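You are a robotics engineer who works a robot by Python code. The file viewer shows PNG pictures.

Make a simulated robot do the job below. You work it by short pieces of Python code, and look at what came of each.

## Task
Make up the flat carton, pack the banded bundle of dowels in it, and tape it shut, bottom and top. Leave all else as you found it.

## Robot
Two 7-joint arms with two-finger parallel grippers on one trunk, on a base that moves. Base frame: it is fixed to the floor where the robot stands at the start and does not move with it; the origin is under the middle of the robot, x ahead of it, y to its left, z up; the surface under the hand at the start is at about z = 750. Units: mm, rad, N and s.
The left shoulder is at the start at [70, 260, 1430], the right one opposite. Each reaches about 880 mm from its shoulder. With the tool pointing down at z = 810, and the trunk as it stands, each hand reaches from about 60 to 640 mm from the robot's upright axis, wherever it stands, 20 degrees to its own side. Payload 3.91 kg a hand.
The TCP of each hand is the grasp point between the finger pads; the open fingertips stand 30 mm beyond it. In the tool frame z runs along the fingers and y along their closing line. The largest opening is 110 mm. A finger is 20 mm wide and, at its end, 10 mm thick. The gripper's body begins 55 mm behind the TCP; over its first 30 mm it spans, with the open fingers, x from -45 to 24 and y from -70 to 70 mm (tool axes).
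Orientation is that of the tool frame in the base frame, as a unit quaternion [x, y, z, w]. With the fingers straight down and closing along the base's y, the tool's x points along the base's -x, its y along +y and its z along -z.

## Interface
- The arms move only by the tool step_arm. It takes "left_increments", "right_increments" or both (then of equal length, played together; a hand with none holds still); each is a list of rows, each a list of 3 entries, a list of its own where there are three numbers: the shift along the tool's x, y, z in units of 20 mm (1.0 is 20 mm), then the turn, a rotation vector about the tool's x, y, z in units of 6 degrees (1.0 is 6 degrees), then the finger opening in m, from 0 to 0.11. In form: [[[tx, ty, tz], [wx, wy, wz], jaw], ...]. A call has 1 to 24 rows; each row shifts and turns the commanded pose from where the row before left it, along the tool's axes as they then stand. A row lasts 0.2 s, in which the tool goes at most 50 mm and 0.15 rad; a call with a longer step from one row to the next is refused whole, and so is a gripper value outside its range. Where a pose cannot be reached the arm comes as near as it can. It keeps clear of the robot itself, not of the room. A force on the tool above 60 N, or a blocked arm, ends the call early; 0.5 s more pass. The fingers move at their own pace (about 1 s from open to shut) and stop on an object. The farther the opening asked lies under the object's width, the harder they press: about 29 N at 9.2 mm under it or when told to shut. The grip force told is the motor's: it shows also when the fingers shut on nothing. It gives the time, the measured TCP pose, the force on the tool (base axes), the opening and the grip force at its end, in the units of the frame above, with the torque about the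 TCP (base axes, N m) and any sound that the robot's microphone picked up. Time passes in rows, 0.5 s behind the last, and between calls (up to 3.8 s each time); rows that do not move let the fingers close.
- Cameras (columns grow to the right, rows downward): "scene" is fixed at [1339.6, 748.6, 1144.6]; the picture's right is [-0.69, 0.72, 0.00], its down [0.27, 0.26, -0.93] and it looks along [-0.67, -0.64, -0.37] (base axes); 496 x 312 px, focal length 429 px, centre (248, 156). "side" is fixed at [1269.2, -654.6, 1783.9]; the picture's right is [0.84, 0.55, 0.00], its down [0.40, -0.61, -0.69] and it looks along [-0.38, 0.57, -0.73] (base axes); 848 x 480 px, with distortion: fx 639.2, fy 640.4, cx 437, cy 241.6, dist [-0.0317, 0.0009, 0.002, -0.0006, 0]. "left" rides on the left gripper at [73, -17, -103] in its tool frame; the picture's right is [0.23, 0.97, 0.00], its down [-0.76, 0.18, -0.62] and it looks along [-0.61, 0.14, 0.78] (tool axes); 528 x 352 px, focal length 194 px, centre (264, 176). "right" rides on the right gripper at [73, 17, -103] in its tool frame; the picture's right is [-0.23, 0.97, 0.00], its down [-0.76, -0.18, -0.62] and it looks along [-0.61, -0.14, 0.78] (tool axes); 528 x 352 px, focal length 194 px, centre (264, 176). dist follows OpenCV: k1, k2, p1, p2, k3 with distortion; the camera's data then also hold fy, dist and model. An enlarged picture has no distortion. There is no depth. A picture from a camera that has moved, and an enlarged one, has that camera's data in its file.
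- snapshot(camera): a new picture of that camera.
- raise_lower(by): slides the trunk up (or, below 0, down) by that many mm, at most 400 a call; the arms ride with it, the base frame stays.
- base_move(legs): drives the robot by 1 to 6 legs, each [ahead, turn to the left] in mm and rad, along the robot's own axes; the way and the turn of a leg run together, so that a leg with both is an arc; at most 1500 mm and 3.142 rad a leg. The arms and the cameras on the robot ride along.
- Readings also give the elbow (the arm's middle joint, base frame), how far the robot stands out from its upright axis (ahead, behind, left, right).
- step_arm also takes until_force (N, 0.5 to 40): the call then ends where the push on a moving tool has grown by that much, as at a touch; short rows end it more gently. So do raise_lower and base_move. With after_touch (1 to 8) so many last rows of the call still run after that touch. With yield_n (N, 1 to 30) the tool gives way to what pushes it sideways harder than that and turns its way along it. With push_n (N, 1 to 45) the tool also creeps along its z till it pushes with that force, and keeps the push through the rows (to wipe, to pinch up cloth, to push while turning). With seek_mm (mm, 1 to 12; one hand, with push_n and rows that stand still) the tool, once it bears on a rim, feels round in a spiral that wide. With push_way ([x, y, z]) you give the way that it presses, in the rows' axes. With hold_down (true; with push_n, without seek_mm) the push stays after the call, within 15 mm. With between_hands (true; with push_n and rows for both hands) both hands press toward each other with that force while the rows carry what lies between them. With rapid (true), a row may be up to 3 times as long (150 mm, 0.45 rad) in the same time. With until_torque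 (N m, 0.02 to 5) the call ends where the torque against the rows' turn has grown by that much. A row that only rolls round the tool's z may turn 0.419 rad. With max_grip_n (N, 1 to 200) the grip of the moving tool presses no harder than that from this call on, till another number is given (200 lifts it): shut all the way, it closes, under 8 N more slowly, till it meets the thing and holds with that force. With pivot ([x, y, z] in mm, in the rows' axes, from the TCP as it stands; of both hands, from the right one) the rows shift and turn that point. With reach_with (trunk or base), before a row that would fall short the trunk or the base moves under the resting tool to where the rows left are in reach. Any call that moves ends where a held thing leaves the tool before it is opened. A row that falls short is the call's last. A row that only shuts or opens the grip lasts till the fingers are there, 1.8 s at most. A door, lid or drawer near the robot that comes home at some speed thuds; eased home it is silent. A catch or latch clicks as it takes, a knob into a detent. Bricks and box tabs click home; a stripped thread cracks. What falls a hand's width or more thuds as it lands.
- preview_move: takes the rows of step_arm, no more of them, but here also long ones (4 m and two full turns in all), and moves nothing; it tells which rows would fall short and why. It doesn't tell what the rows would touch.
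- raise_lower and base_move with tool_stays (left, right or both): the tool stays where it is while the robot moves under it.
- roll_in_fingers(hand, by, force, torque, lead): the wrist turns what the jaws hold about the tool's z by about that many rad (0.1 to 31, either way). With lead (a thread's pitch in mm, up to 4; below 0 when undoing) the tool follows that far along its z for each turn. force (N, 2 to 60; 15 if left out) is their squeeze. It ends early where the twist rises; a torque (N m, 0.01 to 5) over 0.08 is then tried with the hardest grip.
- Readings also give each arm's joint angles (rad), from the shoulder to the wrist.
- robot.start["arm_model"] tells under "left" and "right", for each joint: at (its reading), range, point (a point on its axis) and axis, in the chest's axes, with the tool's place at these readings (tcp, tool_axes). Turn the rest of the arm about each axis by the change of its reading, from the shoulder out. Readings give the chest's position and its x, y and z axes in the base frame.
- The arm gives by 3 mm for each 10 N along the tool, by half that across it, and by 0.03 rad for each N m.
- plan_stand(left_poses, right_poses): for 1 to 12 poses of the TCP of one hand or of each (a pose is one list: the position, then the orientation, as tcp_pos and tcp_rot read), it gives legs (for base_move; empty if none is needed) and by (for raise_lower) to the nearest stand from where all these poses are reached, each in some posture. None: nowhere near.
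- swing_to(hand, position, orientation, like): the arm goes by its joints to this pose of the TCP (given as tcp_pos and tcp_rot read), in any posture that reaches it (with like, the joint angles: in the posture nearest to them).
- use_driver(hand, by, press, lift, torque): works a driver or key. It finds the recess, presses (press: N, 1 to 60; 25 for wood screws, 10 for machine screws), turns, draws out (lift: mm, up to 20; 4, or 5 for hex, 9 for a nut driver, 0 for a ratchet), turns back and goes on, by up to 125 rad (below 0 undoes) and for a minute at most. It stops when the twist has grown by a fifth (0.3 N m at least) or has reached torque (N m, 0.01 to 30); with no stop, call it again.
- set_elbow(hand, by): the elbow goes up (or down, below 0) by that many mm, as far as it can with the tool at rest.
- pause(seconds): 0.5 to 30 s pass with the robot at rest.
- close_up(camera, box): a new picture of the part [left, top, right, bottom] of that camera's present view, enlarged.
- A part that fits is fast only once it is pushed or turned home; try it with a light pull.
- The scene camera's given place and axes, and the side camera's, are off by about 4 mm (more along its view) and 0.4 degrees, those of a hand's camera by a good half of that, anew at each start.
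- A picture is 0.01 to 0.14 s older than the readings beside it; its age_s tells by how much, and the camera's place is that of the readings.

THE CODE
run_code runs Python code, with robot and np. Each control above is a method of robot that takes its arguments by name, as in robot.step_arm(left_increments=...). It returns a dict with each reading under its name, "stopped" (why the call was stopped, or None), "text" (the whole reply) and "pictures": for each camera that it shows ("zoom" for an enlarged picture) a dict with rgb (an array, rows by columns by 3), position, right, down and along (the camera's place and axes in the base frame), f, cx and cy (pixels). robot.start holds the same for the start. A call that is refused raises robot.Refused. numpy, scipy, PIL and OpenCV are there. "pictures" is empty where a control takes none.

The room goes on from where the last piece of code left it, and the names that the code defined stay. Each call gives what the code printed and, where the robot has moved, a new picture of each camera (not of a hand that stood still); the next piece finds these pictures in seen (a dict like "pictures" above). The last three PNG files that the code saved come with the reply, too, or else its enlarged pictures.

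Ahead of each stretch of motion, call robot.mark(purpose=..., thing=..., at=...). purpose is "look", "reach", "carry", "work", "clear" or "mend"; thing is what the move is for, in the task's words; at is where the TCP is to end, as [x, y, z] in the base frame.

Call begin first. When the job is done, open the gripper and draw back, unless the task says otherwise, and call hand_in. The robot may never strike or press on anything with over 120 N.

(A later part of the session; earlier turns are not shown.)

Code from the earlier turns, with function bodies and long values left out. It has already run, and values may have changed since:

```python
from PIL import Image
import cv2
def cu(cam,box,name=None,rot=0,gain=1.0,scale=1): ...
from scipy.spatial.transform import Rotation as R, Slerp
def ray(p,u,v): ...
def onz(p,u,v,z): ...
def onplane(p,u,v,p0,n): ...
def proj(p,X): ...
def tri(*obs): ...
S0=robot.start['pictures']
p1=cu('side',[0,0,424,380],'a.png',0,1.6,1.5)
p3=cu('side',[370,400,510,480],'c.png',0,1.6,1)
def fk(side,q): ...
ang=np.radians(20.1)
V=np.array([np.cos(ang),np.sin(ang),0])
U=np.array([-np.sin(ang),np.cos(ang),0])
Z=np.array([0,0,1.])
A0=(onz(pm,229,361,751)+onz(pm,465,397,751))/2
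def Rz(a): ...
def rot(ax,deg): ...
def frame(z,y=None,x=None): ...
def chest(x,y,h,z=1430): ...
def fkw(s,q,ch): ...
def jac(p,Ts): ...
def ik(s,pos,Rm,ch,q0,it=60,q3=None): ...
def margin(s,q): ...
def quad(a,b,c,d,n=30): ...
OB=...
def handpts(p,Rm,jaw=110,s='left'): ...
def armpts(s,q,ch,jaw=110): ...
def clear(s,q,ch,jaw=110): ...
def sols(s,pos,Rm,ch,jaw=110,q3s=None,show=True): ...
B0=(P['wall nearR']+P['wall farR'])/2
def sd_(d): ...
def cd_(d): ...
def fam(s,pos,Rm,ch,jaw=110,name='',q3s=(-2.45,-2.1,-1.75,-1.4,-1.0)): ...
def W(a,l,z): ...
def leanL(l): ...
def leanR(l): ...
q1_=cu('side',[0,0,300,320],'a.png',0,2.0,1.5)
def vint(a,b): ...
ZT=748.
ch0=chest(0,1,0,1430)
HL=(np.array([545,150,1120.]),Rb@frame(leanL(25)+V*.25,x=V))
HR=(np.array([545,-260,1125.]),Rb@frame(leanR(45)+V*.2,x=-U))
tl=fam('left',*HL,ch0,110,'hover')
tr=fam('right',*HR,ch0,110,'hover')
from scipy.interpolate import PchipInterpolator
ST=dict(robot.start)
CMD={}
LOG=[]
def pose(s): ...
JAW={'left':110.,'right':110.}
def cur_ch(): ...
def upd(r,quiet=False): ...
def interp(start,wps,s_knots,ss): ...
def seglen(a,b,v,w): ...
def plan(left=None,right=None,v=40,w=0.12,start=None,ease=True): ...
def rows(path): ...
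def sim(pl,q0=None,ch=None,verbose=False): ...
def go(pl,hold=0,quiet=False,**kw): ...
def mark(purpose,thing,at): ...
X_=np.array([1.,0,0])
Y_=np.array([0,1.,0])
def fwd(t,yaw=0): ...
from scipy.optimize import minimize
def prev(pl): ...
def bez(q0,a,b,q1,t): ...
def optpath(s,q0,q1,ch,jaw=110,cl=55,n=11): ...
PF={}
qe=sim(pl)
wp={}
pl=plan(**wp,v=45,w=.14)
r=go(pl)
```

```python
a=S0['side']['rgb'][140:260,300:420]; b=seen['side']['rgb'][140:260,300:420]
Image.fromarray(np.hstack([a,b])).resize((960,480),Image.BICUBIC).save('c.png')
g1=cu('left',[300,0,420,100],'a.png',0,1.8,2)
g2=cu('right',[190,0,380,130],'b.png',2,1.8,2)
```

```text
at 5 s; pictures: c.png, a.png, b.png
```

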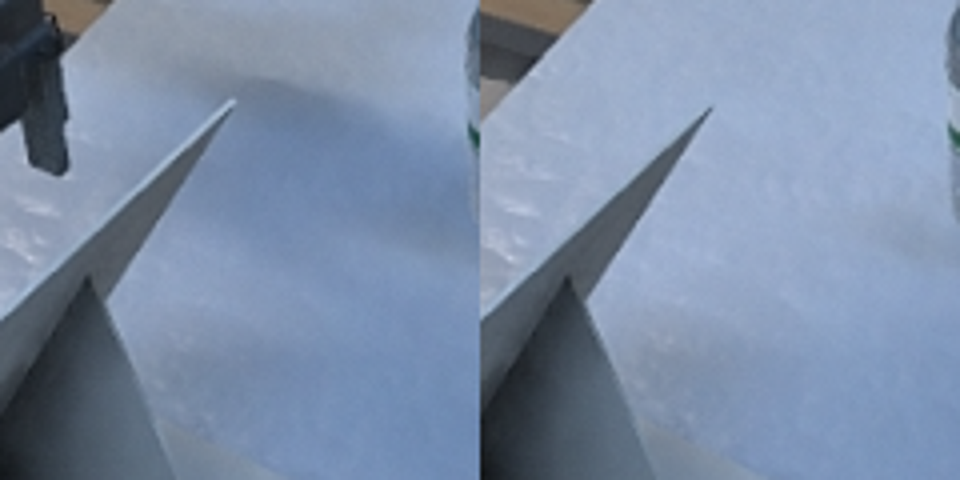

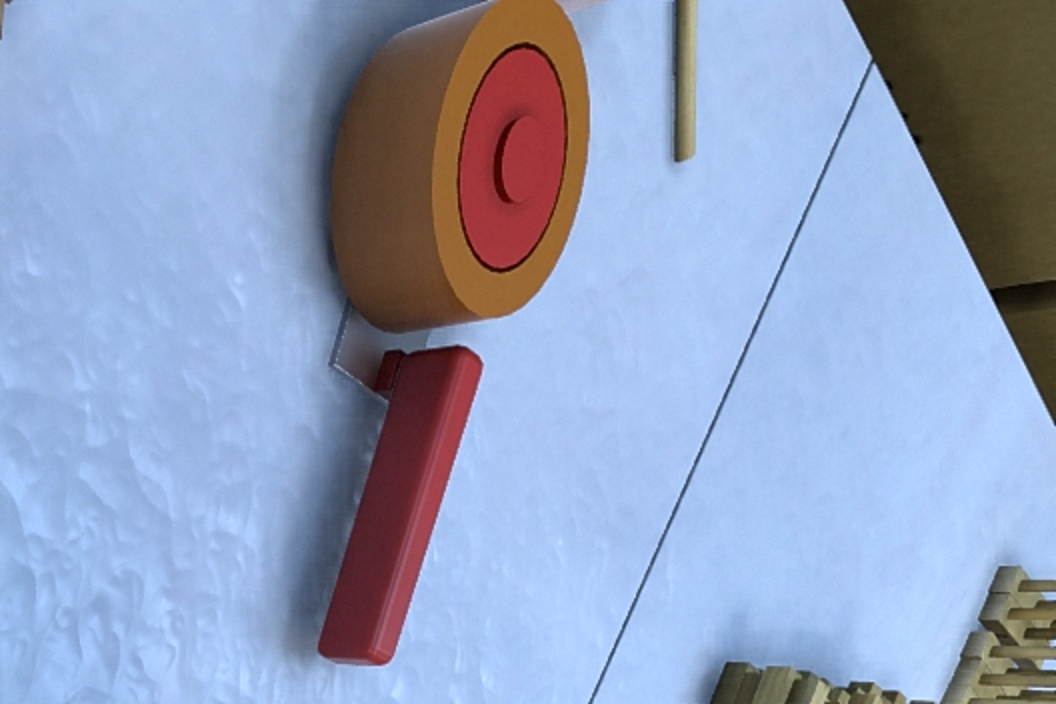

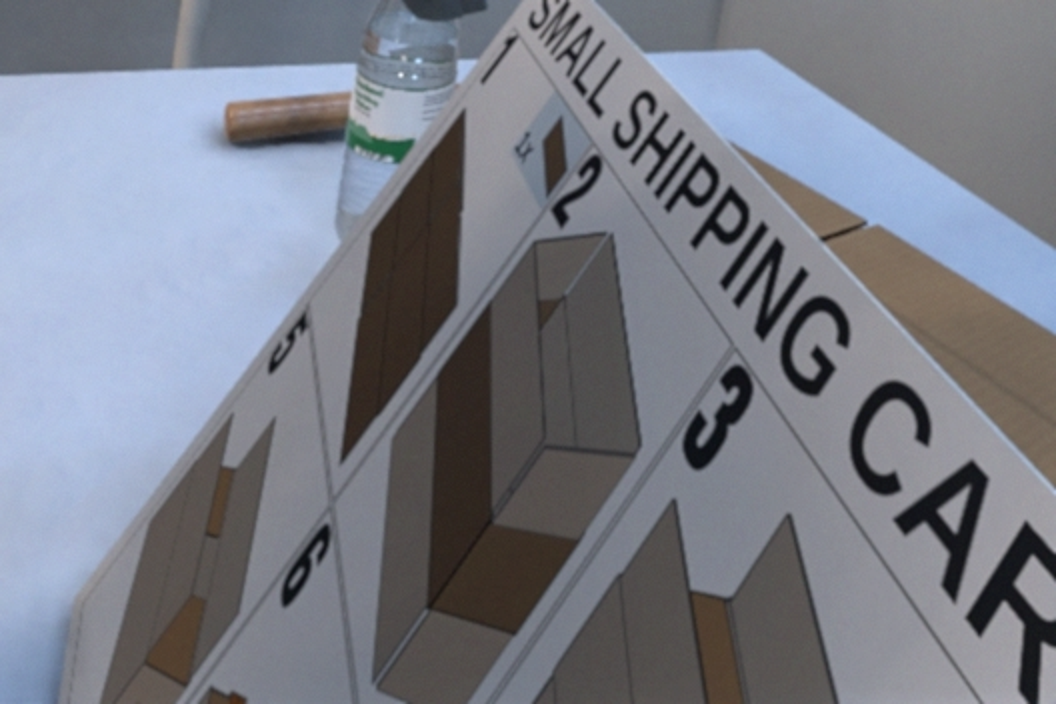

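```python
def selfmotion(s,q3t,q=None,ch=None,show=True):
    ch=ch or cur_ch(); q=np.array(ST[s+'_joint angles'] if q is None else q,float); p,Rm,Ts=fkw(s,q,ch); z0=Ts[3][0][2]
    for i,q3 in enumerate(np.linspace(q[2],q3t,17)[1:]):
        q,e=ik(s,p,Rm,ch,q,q3=q3)
        if show and i%4==3: print(s,q.round(2),round(e),'dz',round(fkw(s,q,ch)[2][3][0][2]-z0),clear(s,q,ch))
    return q
ql=selfmotion('left',-1.75); qr=selfmotion('right',-1.75)
ch1=chest(330,20,20,1360)
st={'left':(*fkw('left',ql,ch1)[:2],110),'right':(*fkw('right',qr,ch1)[:2],50)}
print(st['left'][0],st['right'][0])
pl=plan(left=[(A0-U*42+Z*37,frame(leanL(8),x=V),110)],right=[(B0-U*25+Z*20,frame(leanR(40),x=-U),50)],start=st)
qe=sim(pl,{'left':ql,'right':qr},ch1)
# drive: two arcs
from scipy.optimize import fsolve
def drive(x0,legs):
    x,y,h=x0
    for d,t in legs:
        c=d*np.sinc(t/2/np.pi); x+=c*np.cos(h+t/2); y+=c*np.sin(h+t/2); h+=t
    return np.array([x,y,h])
print(drive([0,1.3,0],[[210,0],[122,ang]]))
```

```text
left [ 0.94  0.64 -0.97  1.97 -1.26 -0.62 -0.34] 0 dz 42 {'board': 142, 'bottle': 152, 'mallet': 347, 'table': 310}
left [ 1.1   0.7  -1.23  1.99 -1.08 -0.57 -0.29] 0 dz 84 {'board': 142, 'bottle': 152, 'mallet': 347, 'table': 310}
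left [ 1.26  0.72 -1.49  2.   -0.91 -0.53 -0.24] 0 dz 125 {'board': 142, 'bottle': 152, 'mallet': 347, 'table': 310}
left [ 1.43  0.71 -1.75  2.01 -0.75 -0.5  -0.19] 0 dz 167 {'board': 142, 'bottle': 152, 'mallet': 347, 'table': 310}
right [ 0.76  0.94 -0.78  1.82 -0.99 -0.03  0.6 ] 0 dz 46 {'board': 116, 'bottle': 535, 'mallet': 705, 'table': 332}
right [ 0.95  1.02 -1.1   1.83 -0.8   0.02  0.66] 0 dz 86 {'board': 116, 'bottle': 535, 'mallet': 705, 'table': 332}
right [ 1.15  1.06 -1.43  1.85 -0.62  0.06  0.72] 0 dz 121 {'board': 116, 'bottle': 535, 'mallet': 705, 'table': 332}
right [ 1.37  1.05 -1.75  1.86 -0.46  0.08  0.78] 0 dz 155 {'board': 116, 'bottle': 535, 'mallet': 705, 'table': 332}
[ 788.965  346.904 1047.177] [ 931.456  -37.692 1055.226]
sim left 9 rows err 0 margin 0.50 {'board': 297, 'bottle': 101, 'mallet': 0, 'table': 1} end [ 1.15  0.1  -2.04  0.79 -0.82  0.13 -0.76]
sim right 9 rows err 0 margin 0.45 {'board': 149, 'bottle': 386, 'mallet': 433, 'table': -1} end [ 0.99  0.36 -2.03  0.48 -0.39  0.87  0.57]
   arm-arm 299
[329.513  22.481   0.351]
at 5 s; pictures: none, as the robot has not moved
```

```python
mark('reach','flat carton',[789,347,1117])
upd(robot.set_elbow(hand='left',by=160)); upd(robot.set_elbow(hand='right',by=150))
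print(ST['left_elbow'],ST['right_elbow'],ST['time'])
r=upd(robot.base_move(legs=[[210,0],[122,float(ang)]])); print(r['text'])
```

```text
l [ 544.2  150.  1118.1] F [ 0.2  0.5 -0.8] T [-0.02 -0.01  0.  ] gap 109.8 0.0 q [ 1.39  0.72 -1.68  2.01 -0.8  -0.51 -0.21]
r [ 546.  -259.1 1125.2] F [ 0.2 -1.3  0.5] T [0.02 0.03 0.01] gap 49.0 0.1 q [ 0.62  0.81 -0.45  1.79 -1.23 -0.11  0.53]
l [ 544.1  150.3 1118. ] F [-0.3 -0.3  0. ] T [ 0.01  0.   -0.03] gap 109.8 0.1 q [ 1.38  0.72 -1.67  2.   -0.8  -0.51 -0.21]
r [ 546.5 -259.2 1124.9] F [ 1.  -0.7 -0.3] T [-0.02  0.03 -0.01] gap 49.0 0.1 q [ 1.33  1.06 -1.69  1.86 -0.48  0.08  0.77]
[368.8, 489.5, 1372.3] [274.9, -574.8, 1373.9] 9.2
l [ 720.2  148.1 1115.4] F [ 0.  -0.1 -0.8] T [-0.02 -0.01 -0.02] gap 109.8 0.0 q [ 1.38  0.72 -1.67  2.   -0.8  -0.51 -0.21]
r [ 721.9 -261.6 1124.1] F [ 0.1  0.  -0.1] T [0.   0.   0.02] gap 49.0 0.0 q [ 1.33  1.06 -1.69  1.86 -0.49  0.08  0.77]
  | stops so far: 1 / stopped in leg 1: the robot was blocked (base on something outside, ahead, 0.03 m up); the commanded pose is now the measured one
STOPPED stopped in leg 1: the robot was blocked (base on something outside, ahead, 0.03 m up); the commanded pose is now the measured one
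time: 16.9
left_tcp_pos: [720.2, 148.1, 1115.4]
left_tcp_rot: [0.936, 0.149, 0.202, 0.245]
left_force: [0.0, -0.1, -0.8]
left_wrist_torque: [-0.02, -0.01, -0.02]
left_finger_gap: 109.8
left_finger_force: 0.0
left_joint angles: [1.384, 0.719, -1.672, 2.005, -0.799, -0.51, -0.208]
left_elbow: [546.1, 484.5, 1372.2]
right_tcp_pos: [721.9, -261.6, 1124.1]
right_tcp_rot: [-0.628, 0.662, 0.125, 0.389]
right_force: [0.1, 0.0, -0.1]
right_wrist_torque: [0.0, 0.0, 0.02]
right_finger_gap: 49.0
right_finger_force: 0.0
right_joint angles: [1.328, 1.056, -1.689, 1.855, -0.487, 0.079, 0.768]
right_elbow: [450.6, -577.3, 1377.5]
trunk travel left (down, up): [-940.0, 0.0]
robot x, y, heading: [173.0, 1.1, -0.002]
stands out: [592.0, 284.0, 554.0, 647.0]
chest position: [178.8, -0.5, 1430.5]
chest axes: [[1.0, -0.004, -0.0018], [0.004, 1.0, 0.0001], [0.0018, -0.0001, 1.0]]
stops so far: 1
stopped in leg 1: the robot was blocked (base on something outside, ahead, 0.03 m up); the commanded pose is now the measured one
at 17 s; pictures: scene, right, left, side
```

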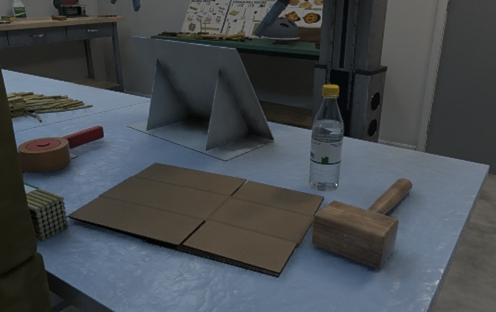

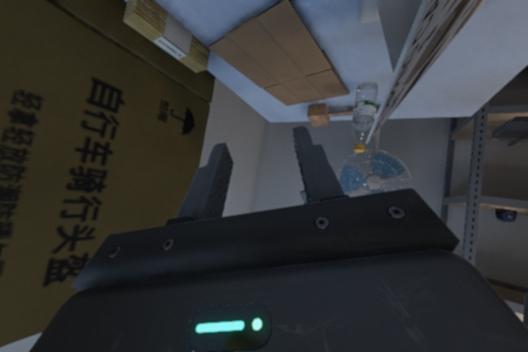

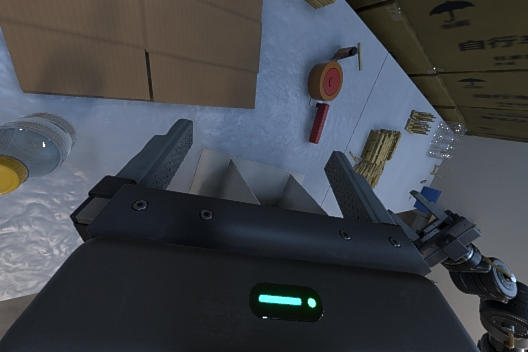

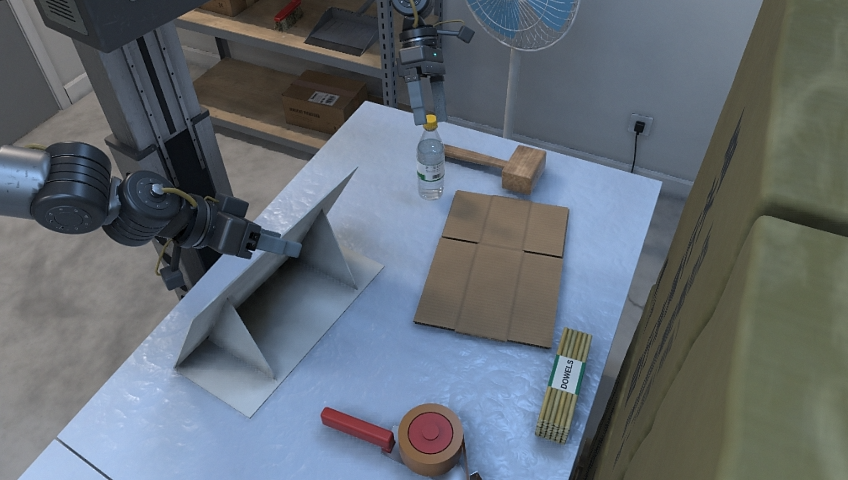

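```python
g3=cu('left',[300,35,390,95],'a.png',0,1.9,2)
g4=cu('left',[280,40,400,150],'b.png',0,1.9,2)
g5=cu('left',[0,270,120,350],'c.png',0,2.5,1)
print(robot.plan_stand(right_poses=[[1132,-30,790,*R.from_matrix(frame(V*cd_(35)-Z*sd_(35),x=U)).as_quat()]]))
```

```text
{'stopped': None, 'text': 'legs: [[0.0, -1.571], [75.0, 0.0], [0.0, 2.618]]\nby: -400.0', 'legs': [[0.0, -1.571], [75.0, 0.0], [0.0, 2.618]], 'by': -400.0, 'pictures': {}}
at 17 s; pictures: scene, side, a.png, b.png, c.png
```

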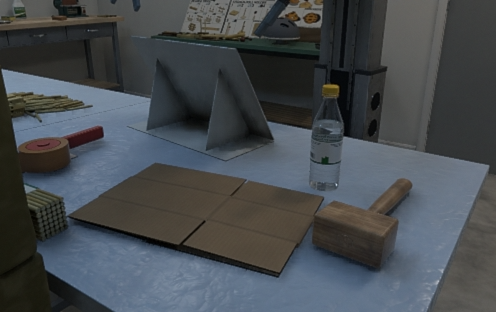

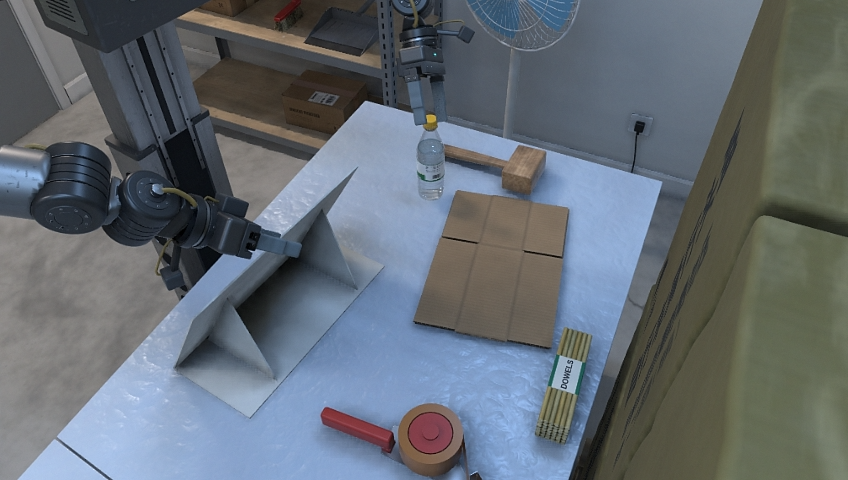

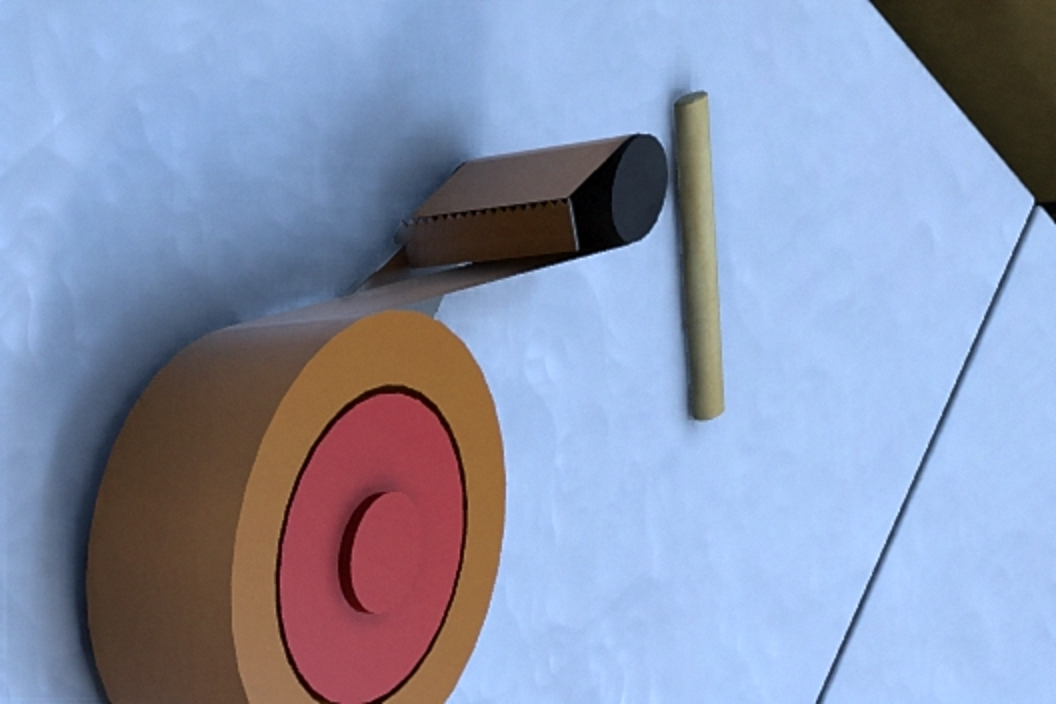

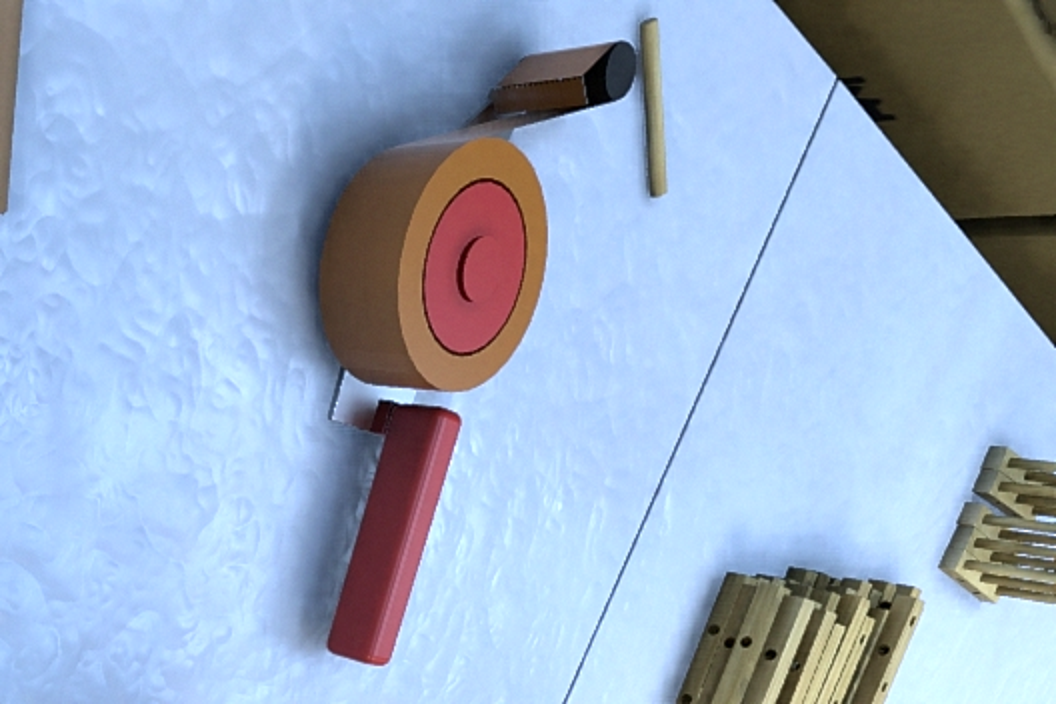

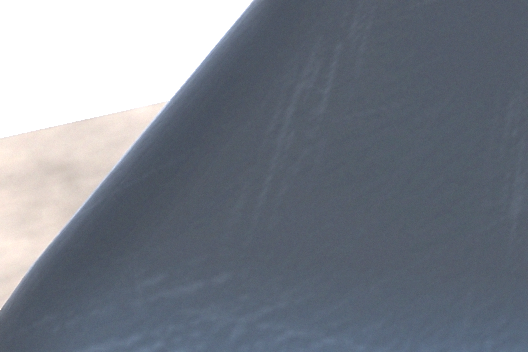

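```python
G={}
G['blade']=tri((p3,649,429),(g3,569/2,198/2)); G['bladeroot']=tri((p3,605,450),(g3,578/2,251/2)); G['hub']=tri((p3,367,189),(g3,388/2,550/2))
G['plate']=tri((p3,149,148),(g4,333/2,419/2))
for k,v_ in G.items(): print(k,v_)
zt=G['blade'][0][2]
def circ(Pn):
    Pn=np.array(Pn)[:,:2]; A=np.c_[2*Pn,np.ones(len(Pn))]; s=np.linalg.lstsq(A,(Pn**2).sum(1),rcond=None)[0]; return s[:2],np.sqrt(s[2]+s[0]**2+s[1]**2)
print('roller',circ([onz(g3,u/2,v/2,zt-1) for u,v in [(645,134),(667,175),(655,222),(630,243),(612,205),(621,158)]]))
print('roll',circ([onz(p3,u,v,G['hub'][0][2]-5) for u,v in [(367,19),(563,195),(367,384),(172,200)]]))
h1=cu('scene',[0,220,140,312],'a.png',0,4,2)
h2=cu('scene',[380,170,496,312],'b.png',0,3,2)
h3=cu('side',[540,180,760,480],'c.png',0,2.5,1)
```

```text
blade (array([1084.271, -263.296,  799.283]), [4.9, 4.9])
bladeroot (array([1077.506, -274.572,  799.605]), [4.9, 4.9])
hub (array([ 985.539, -248.349,  803.181]), [4.4, 4.4])
plate (array([ 909.027, -249.972,  749.38 ]), [4.9, 4.9])
roller (array([1097.965, -291.288]), np.float64(11.866722696483889))
roll (array([ 989.167, -245.618]), np.float64(53.99467572803521))
at 17 s; pictures: a.png, b.png, c.png
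```

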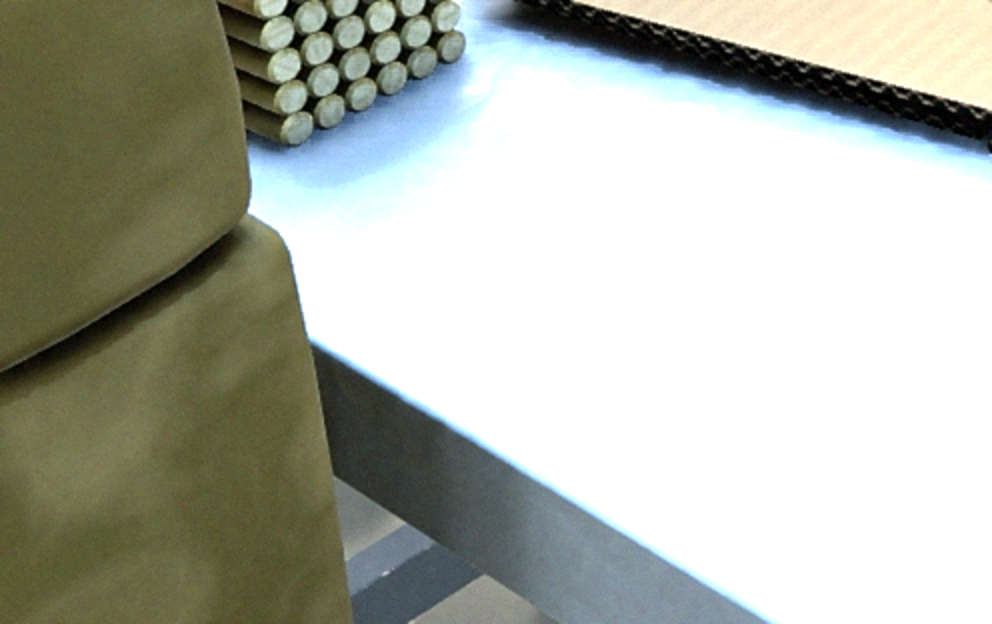

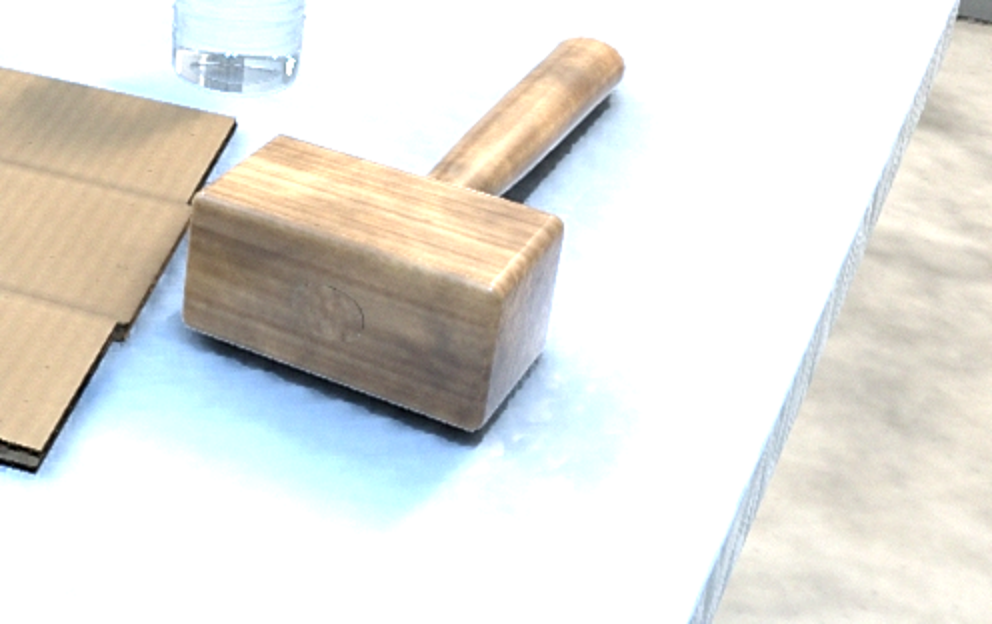

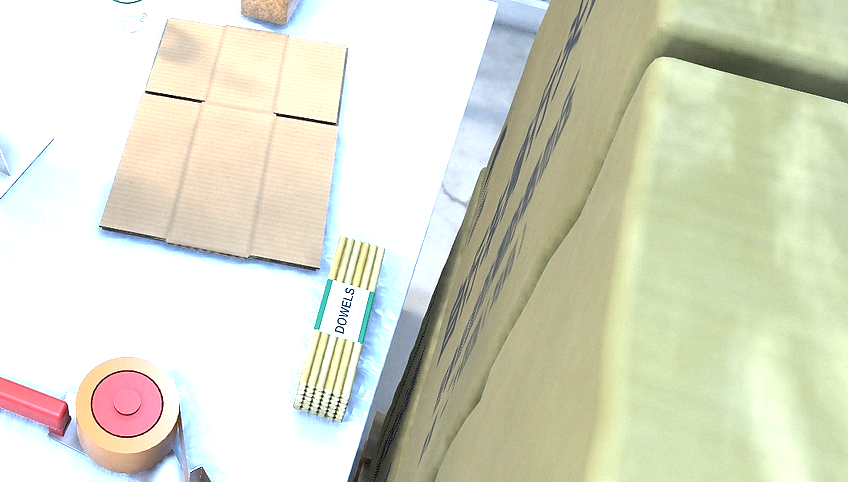

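```python
T0=np.array([269,509,0.]); ta=np.radians(8.65); TX=np.array([np.cos(ta),np.sin(ta),0]); TY=np.array([-np.sin(ta),np.cos(ta),0])
for uv,z in [((485,574),0),((410,622),0),((440,545),30),((352,597),30),((408,524),30),((345,562),30)]:
    X=onz(h1,uv[0]/2,uv[1]/2,z); print(X.round(),((X-T0)@TX).round(),((X-T0)@TY).round())
for X in ([1086,635,0],[436,-593,0],[179,0,0]): print((np.array(X)-T0)@TX,(np.array(X)-T0)@TY)
k1=cu('left',[330,170,470,260],'a.png',0,2.5,2)
k2=cu('side',[130,190,280,330],'b.png',0,2.5,1)
k3=cu('right',[140,40,300,150],'c.png',0,3,2)
```

```text
[ 855. -652.    0.] 405.0 -1236.0
[ 902. -645.    0.] 452.0 -1236.0
[ 874. -656.   30.] 423.0 -1243.0
[ 926. -650.   30.] 476.0 -1245.0
[ 879. -686.   30.] 424.0 -1273.0
[ 917. -681.   30.] 462.0 -1274.0
826.6572074992896 1.6915346512526312
-0.6382890707941393 -1114.581801657941
-165.52894874159497 -489.6745522574176
at 17 s; pictures: a.png, b.png, c.png
```

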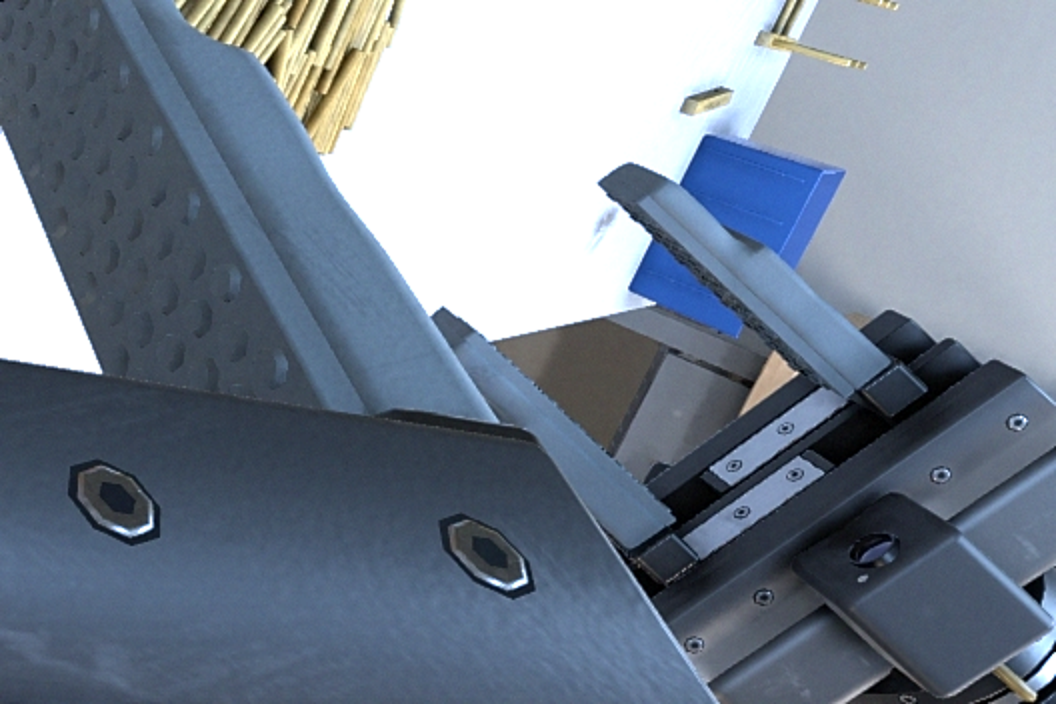

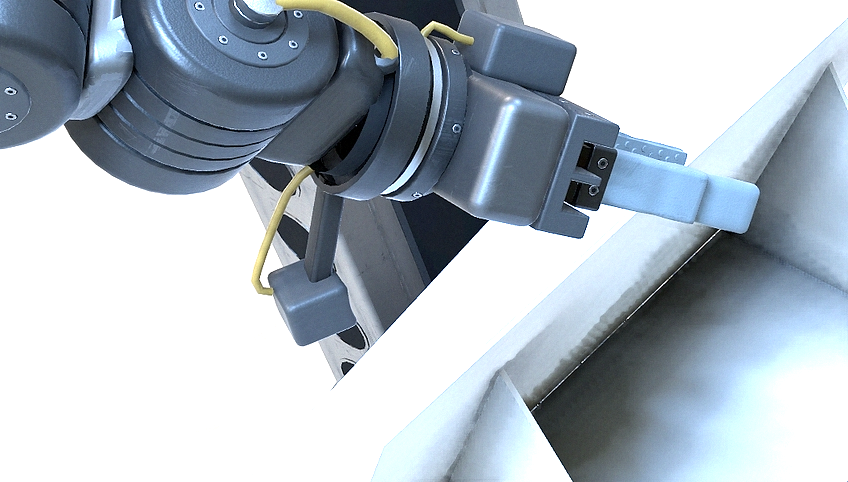

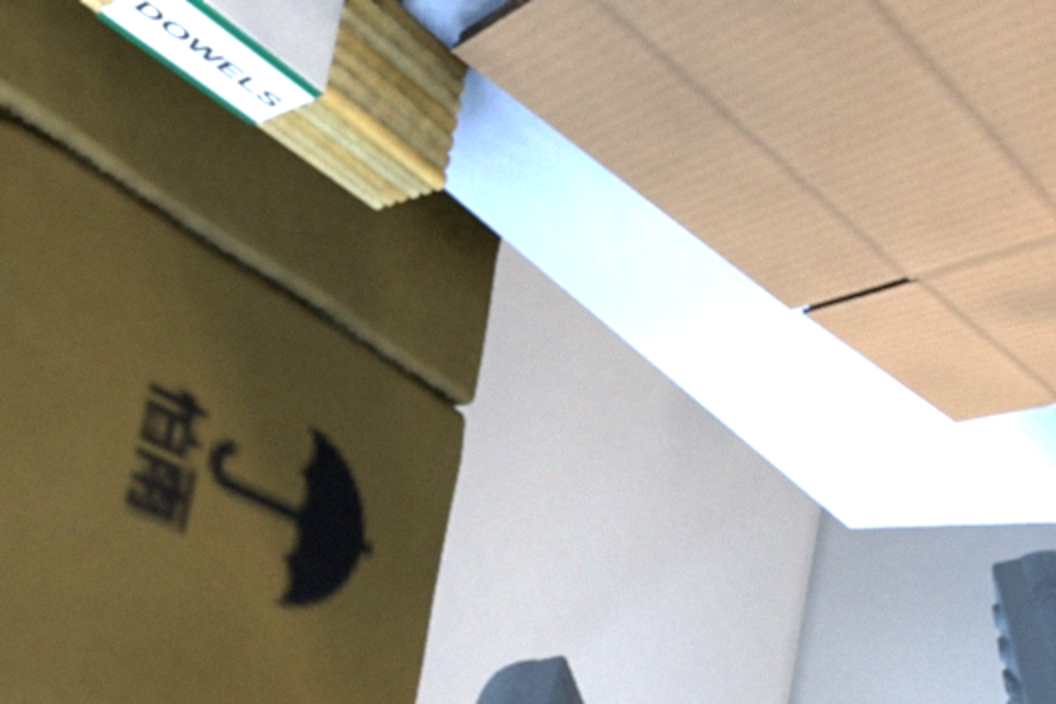

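```python
im=np.clip(q1_['rgb'].astype(float)*2,0,255).astype(np.uint8).copy()
im=cv2.resize(im,None,fx=1.5,fy=1.5)
im2=cv2.resize(np.clip(p1['rgb'].astype(float)*2,0,255).astype(np.uint8),None,fx=3,fy=3,interpolation=cv2.INTER_CUBIC)
for rr,z,col in ((240,245,(255,0,0)),(284,100,(0,255,0))):
    for a in np.linspace(0,6.28,120):
        u,v=proj(p1,[rr*np.cos(a),rr*np.sin(a),z])*3; cv2.circle(im2,(int(u),int(v)),2,col,-1)
Image.fromarray(im2[800:1446,400:1200]).save('a.png')
print([onz(p1,u/1.5,v/1.5,245).round() for u,v in [(281,533),(264,560),(259,590),(266,620),(284,641),(415,454),(440,452),(462,454)]])
X=onz(k1,730/2,150/2,748);print((X-T0)@TX,(X-T0)@TY)
```

```text
[array([-211.,  -86.,  245.]), array([-187., -139.,  245.]), array([-143., -184.,  245.]), array([ -86., -217.,  245.]), array([ -30., -227.,  245.]), array([-160.,  166.,  245.]), array([-126.,  194.,  245.]), array([-90., 212., 245.])]
236.80012583203944 -2925.0423374485017
at 17 s; pictures: a.png
```

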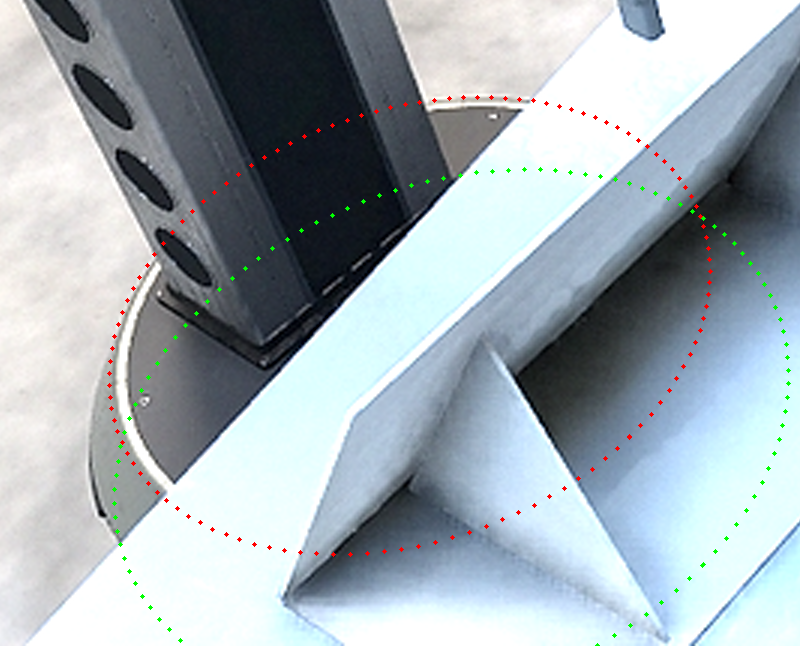

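```python
O=np.array([175,0,0.])
def loc(X): X=np.array(X)-O; return np.array([X@V,X@U,X[2]]).round(1)
def TL(l,f,xs=None):  # left tool: lean outward l, forward tilt f
    return rot(U,-f)@frame(leanL(l),x=V if xs is None else xs)
def TR(l,f,xs=None):
    return rot(U,-f)@frame(leanR(l),x=-U if xs is None else xs)
def at(pt,Rm,off): return np.array(pt,float)-Rm@np.array(off,float)
def best(s,pos,Rm,ch,jaw,q3s=(-2.4,-2.1,-1.75,-1.4)):
    b=None
    for q3 in q3s:
        for q7 in (0,2,-2):
            q,e=ik(s,np.array(pos,float),Rm,ch,[1.1,.4,q3,1,0,.4,q7],q3=q3,it=25)
            if e<1:
                c=clear(s,q,ch,jaw); sc_=min(c['board'],c['bottle'])
                if q[3]>.35 and margin(s,q)>.08 and (b is None or sc_>b[0]): b=(sc_,q)
                break
    return b
def table(name,poses,hs=(10,20,30,40),zs=(1150,1200,1250,1300,1350),base=(175,0)):
    print('==',name)
    for h in hs:
        out=[]
        for z in zs:
            bs=[best(s,p,Rm,chest(*base,h,z),j) for s,p,Rm,j in poses]
            out.append('%d:'%z+'/'.join('  --     ' if b is None else '%4d(%.1f)'%(b[0],b[1][3]) for b in bs))
        print(' h',h,'  '.join(out))
print(loc(A0),loc(B0))
a=A0+U*8;a[2]=ZT+5;b=B0-U*12;b[2]=ZT+5
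table('start',[('left',at(a,TL(8,30),[0,0,30]),TL(8,30),0),('right',at(b,TR(0,30),[0,0,30]),TR(0,30),0)])
table('overfold',[('left',W(715,-30,975),TL(35,30),50),('right',at(W(715,-110,ZT+10),TR(42,25),[0,0,30]),TR(42,25),0)])
```

```text
[724.  136.8 751. ] [ 722.9 -271.4  754.8]
== start
 h 10 1150:  37(1.5)/  72(1.0)  1200:  37(1.4)/  72(0.9)  1250:  37(1.3)/  64(0.7)  1300:  37(1.1)/  --       1350:  37(0.9)/  --     
 h 20 1150:  37(1.3)/ 104(1.3)  1200:  37(1.1)/ 107(1.2)  1250:  37(1.0)/ 106(1.0)  1300:  37(0.8)/  99(0.8)  1350:  --     /  77(0.5)
 h 30 1150:  37(0.9)/ 125(1.5)  1200:  37(0.8)/ 130(1.4)  1250:  37(0.4)/ 131(1.3)  1300:  --     / 128(1.1)  1350:  --     / 119(0.9)
 h 40 1150:  --     / 120(1.7)  1200:  --     / 145(1.6)  1250:  --     / 146(1.5)  1300:  --     / 145(1.3)  1350:  --     / 140(1.1)
== overfold
 h 10 1150: 131(1.5)/  -1(0.7)  1200: 131(1.5)/  --       1250: 131(1.4)/  --       1300: 131(1.3)/  --       1350: 131(1.2)/  --     
 h 20 1150: 131(1.2)/  53(1.1)  1200: 131(1.2)/  51(0.9)  1250: 131(1.2)/  38(0.6)  1300: 131(1.1)/  --       1350: 131(0.9)/  --     
 h 30 1150: 131(0.9)/  90(1.3)  1200: 131(0.9)/  94(1.2)  1250: 131(0.8)/  91(1.0)  1300: 131(0.7)/  75(0.7)  1350: 131(0.4)/  --     
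 h 40 1150:  --     /  97(1.5)  1200:  --     / 123(1.4)  1250:  --     / 126(1.2)  1300:  --     / 117(1.0)  1350:  --     /  92(0.7)
at 17 s; pictures: none, as the robot has not moved
```

```python
mark('reach','flat carton',[620,340,1115])
r=upd(robot.base_move(legs=[[-6,float(np.radians(22.5))]])); print(ST['robot x, y, heading'],ST['chest position'],ST['chest axes'])
def padcorner(g): return np.array([-10,g/2,30.])
print(TL(10,20))
```

```text
l [ 612.8  347.4 1116.8] F [-0.8 -0.3  0.2] T [-0.01 -0.02 -0.01] gap 109.8 0.0 q [ 1.38  0.72 -1.67  2.   -0.8  -0.51 -0.21]
r [ 773.1  -28.8 1125.3] F [0.1 1.2 0.4] T [-0.01 -0.02  0.02] gap 49.0 0.1 q [ 1.33  1.06 -1.69  1.85 -0.49  0.08  0.77]
  | stops so far: 1
[169.9, -1.4, 0.395] [168.3, -0.3, 1430.3] [[0.9222, 0.3867, -0.0001], [-0.3867, 0.9222, -0.001], [-0.0003, 0.0009, 1.0]]
[[ 0.882  0.283  0.376]
 [ 0.323 -0.945 -0.047]
 [ 0.342  0.163 -0.925]]
at 19 s; pictures: scene, right, left, side
```

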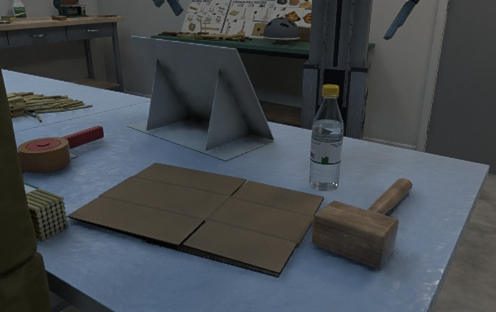

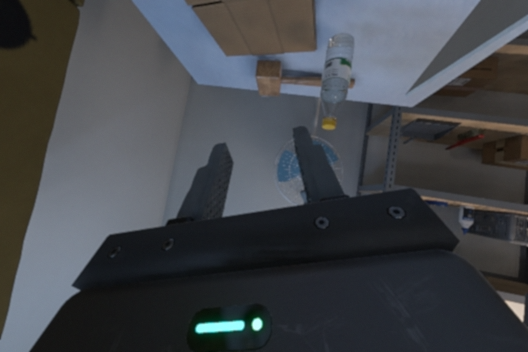

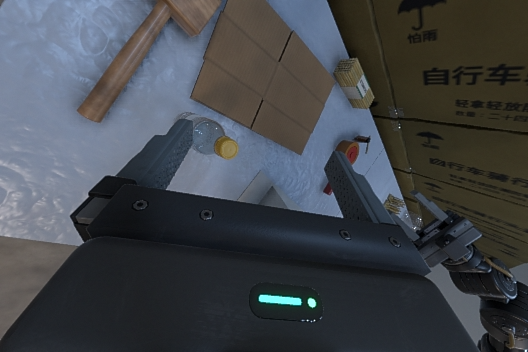

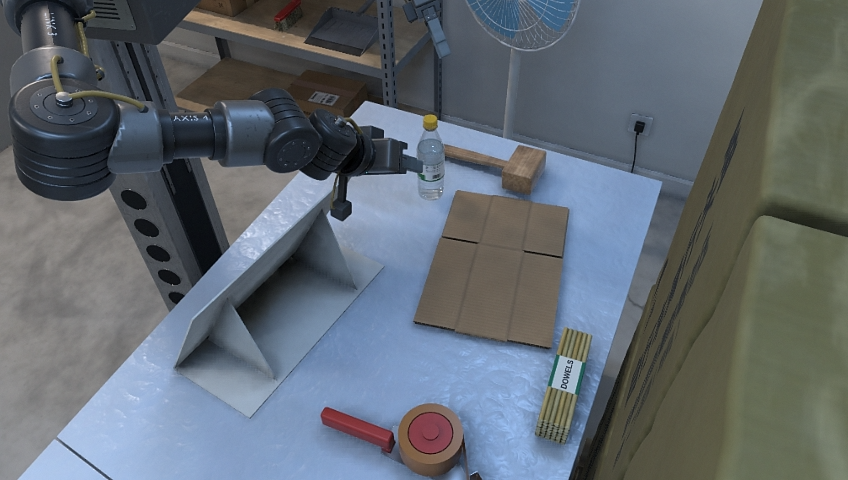

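```python
GL=45.
cL=np.array([-10,-GL/2,30.]); cR=np.array([-10,10,30.])
VA=724-26.
def Lp(l,z,lam,phi=20,a=None): Rm=TL(lam,phi); return (at(W(VA if a is None else a,l,z),Rm,cL),Rm,GL)
def Rp(l,z,lam,phi=28,a=None):
    Rm=TR(lam,phi); return (at(W(VA-3 if a is None else a,l,z+20*sd_(lam)*cd_(phi)),Rm,cR),Rm,0.)
pl=plan(left=[Lp(140,1050,10)],right=[Rp(-283,1050,0)]); qe=sim(pl)
c,C=cur_ch(); chl=(c-Z*225,C)
for dz in (75,150,225): print({s:clear(s,qe[s],(c-Z*dz,C),45) for s in qe})
st={'left':Lp(140,825,10),'right':Rp(-283,825,0)}
Lw,Ww=240.,170.
def openpose(th,lA,lamL,lamR,slack=5):
    d=np.sqrt(Lw**2+Ww**2+2*Lw*Ww*cd_(th)); h=Lw*sd_(th)+slack; x=np.sqrt(d*d-h*h) if th<90 else Ww+Lw*cd_(th)
    return Lp(lA,ZT+3+h,lamL),Rp(lA-x,ZT+1,lamR)
seq=[(0,138,10,0,0),(15,137,10,0),(30,132,14,3),(50,122,20,12),(70,108,27,24),(90,85,32,35),(115,-15,32,45)]
ww=[openpose(*x) for x in seq]
pl2=plan(left=[w[0] for w in ww],right=[w[1] for w in ww],start=st); qe2=sim(pl2,qe,chl,True)
```

```text
sim left 8 rows err 0 margin 0.54 {'board': 274, 'bottle': 121, 'mallet': 246, 'table': 302} end [ 1.49  0.14 -1.84  0.97 -0.93 -0.04 -0.79]
sim right 8 rows err 0 margin 0.60 {'board': 145, 'bottle': 342, 'mallet': 501, 'table': 303} end [ 1.5   0.64 -1.86  1.37 -0.87 -0.33  0.72]
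   arm-arm 313
{'left': {'board': 290, 'bottle': 125, 'mallet': 172, 'table': 227}, 'right': {'board': 193, 'bottle': 383, 'mallet': 482, 'table': 218}}
{'left': {'board': 279, 'bottle': 85, 'mallet': 99, 'table': 152}, 'right': {'board': 171, 'bottle': 368, 'mallet': 456, 'table': 143}}
{'left': {'board': 282, 'bottle': 70, 'mallet': 31, 'table': 77}, 'right': {'board': 116, 'bottle': 354, 'mallet': 432, 'table': 68}}
    [786. 354. 825.] [ 1.43  0.12 -1.86  0.91 -0.87 -0.04 -0.82] 0 {'board': 281, 'bottle': 54, 'mallet': 19, 'table': 42}
    [787. 353. 791.] [ 1.37  0.08 -1.89  0.81 -0.82 -0.02 -0.86] 0 {'board': 281, 'bottle': 46, 'mallet': 10, 'table': 8}
    [787. 353. 793.] [ 1.38  0.09 -1.89  0.82 -0.82 -0.02 -0.86] 0 {'board': 280, 'bottle': 46, 'mallet': 11, 'table': 10}
    [787. 352. 837.] [ 1.45  0.12 -1.85  0.93 -0.89 -0.04 -0.81] 0 {'board': 279, 'bottle': 59, 'mallet': 23, 'table': 54}
    [787. 351. 876.] [ 1.51  0.16 -1.82  1.   -0.94 -0.02 -0.78] 0 {'board': 281, 'bottle': 74, 'mallet': 46, 'table': 93}
    [788. 349. 913.] [ 1.56  0.19 -1.78  1.06 -0.97  0.01 -0.77] 0 {'board': 279, 'bottle': 80, 'mallet': 79, 'table': 128}
    [789. 346. 951.] [ 1.61  0.23 -1.74  1.1  -0.99  0.06 -0.76] 0 {'board': 281, 'bottle': 90, 'mallet': 116, 'table': 166}
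    [790. 342. 984.] [ 1.65  0.25 -1.7   1.12 -1.    0.11 -0.76] 0 {'board': 286, 'bottle': 106, 'mallet': 147, 'table': 197}
    [ 791.  338. 1008.] [ 1.67  0.27 -1.66  1.13 -1.    0.16 -0.77] 0 {'board': 291, 'bottle': 121, 'mallet': 172, 'table': 221}
    [ 793.  332. 1024.] [ 1.67  0.28 -1.64  1.13 -0.99  0.2  -0.77] 0 {'board': 295, 'bottle': 131, 'mallet': 188, 'table': 236}
    [ 797.  321. 1033.] [ 1.67  0.28 -1.61  1.12 -0.97  0.23 -0.78] 0 {'board': 291, 'bottle': 137, 'mallet': 201, 'table': 245}
    [ 804.  304. 1034.] [ 1.66  0.25 -1.61  1.1  -0.96  0.23 -0.76] 0 {'board': 280, 'bottle': 137, 'mallet': 209, 'table': 245}
    [ 815.  273. 1028.] [ 1.65  0.18 -1.61  1.06 -0.95  0.21 -0.74] 0 {'board': 261, 'bottle': 138, 'mallet': 220, 'table': 239}
    [ 827.  240. 1019.] [ 1.64  0.1  -1.62  1.   -0.93  0.19 -0.73] 0 {'board': 238, 'bottle': 144, 'mallet': 233, 'table': 230}
    [ 834.  222. 1012.] [ 1.63  0.05 -1.63  0.96 -0.92  0.19 -0.72] 0 {'board': 225, 'bottle': 149, 'mallet': 242, 'table': 223}
sim left 15 rows err 0 margin 0.45 {'board': 225, 'bottle': 46, 'mallet': 10, 'table': 8} end [ 1.63  0.05 -1.63  0.96 -0.92  0.19 -0.72]
    [922. -35. 827.] [ 1.44  0.62 -1.88  1.33 -0.81 -0.34  0.7 ] 0 {'board': 99, 'bottle': 349, 'mallet': 422, 'table': 49}
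    [921. -30. 787.] [ 1.37  0.58 -1.89  1.25 -0.73 -0.34  0.66] 0 {'board': 76, 'bottle': 339, 'mallet': 411, 'table': 9}
    [919. -26. 780.] [ 1.36  0.57 -1.9   1.24 -0.72 -0.35  0.66] 0 {'board': 72, 'bottle': 333, 'mallet': 406, 'table': 2}
    [918. -22. 780.] [ 1.36  0.56 -1.9   1.24 -0.72 -0.35  0.67] 0 {'board': 71, 'bottle': 329, 'mallet': 402, 'table': 2}
    [915. -15. 780.] [ 1.36  0.56 -1.89  1.24 -0.71 -0.34  0.67] 0 {'board': 71, 'bottle': 326, 'mallet': 397, 'table': 2}
    [911.  -3. 781.] [ 1.35  0.55 -1.88  1.24 -0.7  -0.32  0.67] 0 {'board': 69, 'bottle': 319, 'mallet': 386, 'table': 2}
    [904.  17. 781.] [ 1.34  0.55 -1.86  1.24 -0.65 -0.27  0.64] 0 {'board': 65, 'bottle': 306, 'mallet': 373, 'table': 3}
    [896.  41. 781.] [ 1.32  0.54 -1.84  1.23 -0.6  -0.2   0.62] 0 {'board': 60, 'bottle': 289, 'mallet': 355, 'table': 3}
    [887.  68. 781.] [ 1.29  0.52 -1.82  1.21 -0.53 -0.12  0.59] 0 {'board': 51, 'bottle': 271, 'mallet': 329, 'table': 3}
    [877.  98. 781.] [ 1.27  0.5  -1.79  1.17 -0.48 -0.03  0.56] 0 {'board': 42, 'bottle': 251, 'mallet': 296, 'table': 4}
    [867. 130. 781.] [ 1.23  0.45 -1.77  1.11 -0.42  0.06  0.54] 0 {'board': 30, 'bottle': 229, 'mallet': 260, 'table': 4}
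    [866. 135. 780.] [ 1.21  0.45 -1.75  1.06 -0.38  0.16  0.51] 0 {'board': 22, 'bottle': 230, 'mallet': 254, 'table': 4}
    [867. 135. 779.] [ 1.19  0.45 -1.74  1.01 -0.35  0.25  0.49] 0 {'board': 16, 'bottle': 234, 'mallet': 253, 'table': 4}
    [868. 135. 779.] [ 1.18  0.44 -1.74  0.97 -0.32  0.32  0.47] 0 {'board': 11, 'bottle': 234, 'mallet': 253, 'table': 4}
    [868. 135. 779.] [ 1.17  0.44 -1.73  0.95 -0.31  0.36  0.46] 0 {'board': 8, 'bottle': 234, 'mallet': 253, 'table': 4}
sim right 15 rows err 0 margin 0.66 {'board': 8, 'bottle': 229, 'mallet': 253, 'table': 2} end [ 1.17  0.44 -1.73  0.95 -0.31  0.36  0.46]
   arm-arm 160
at 19 s; pictures: none, as the robot has not moved
```

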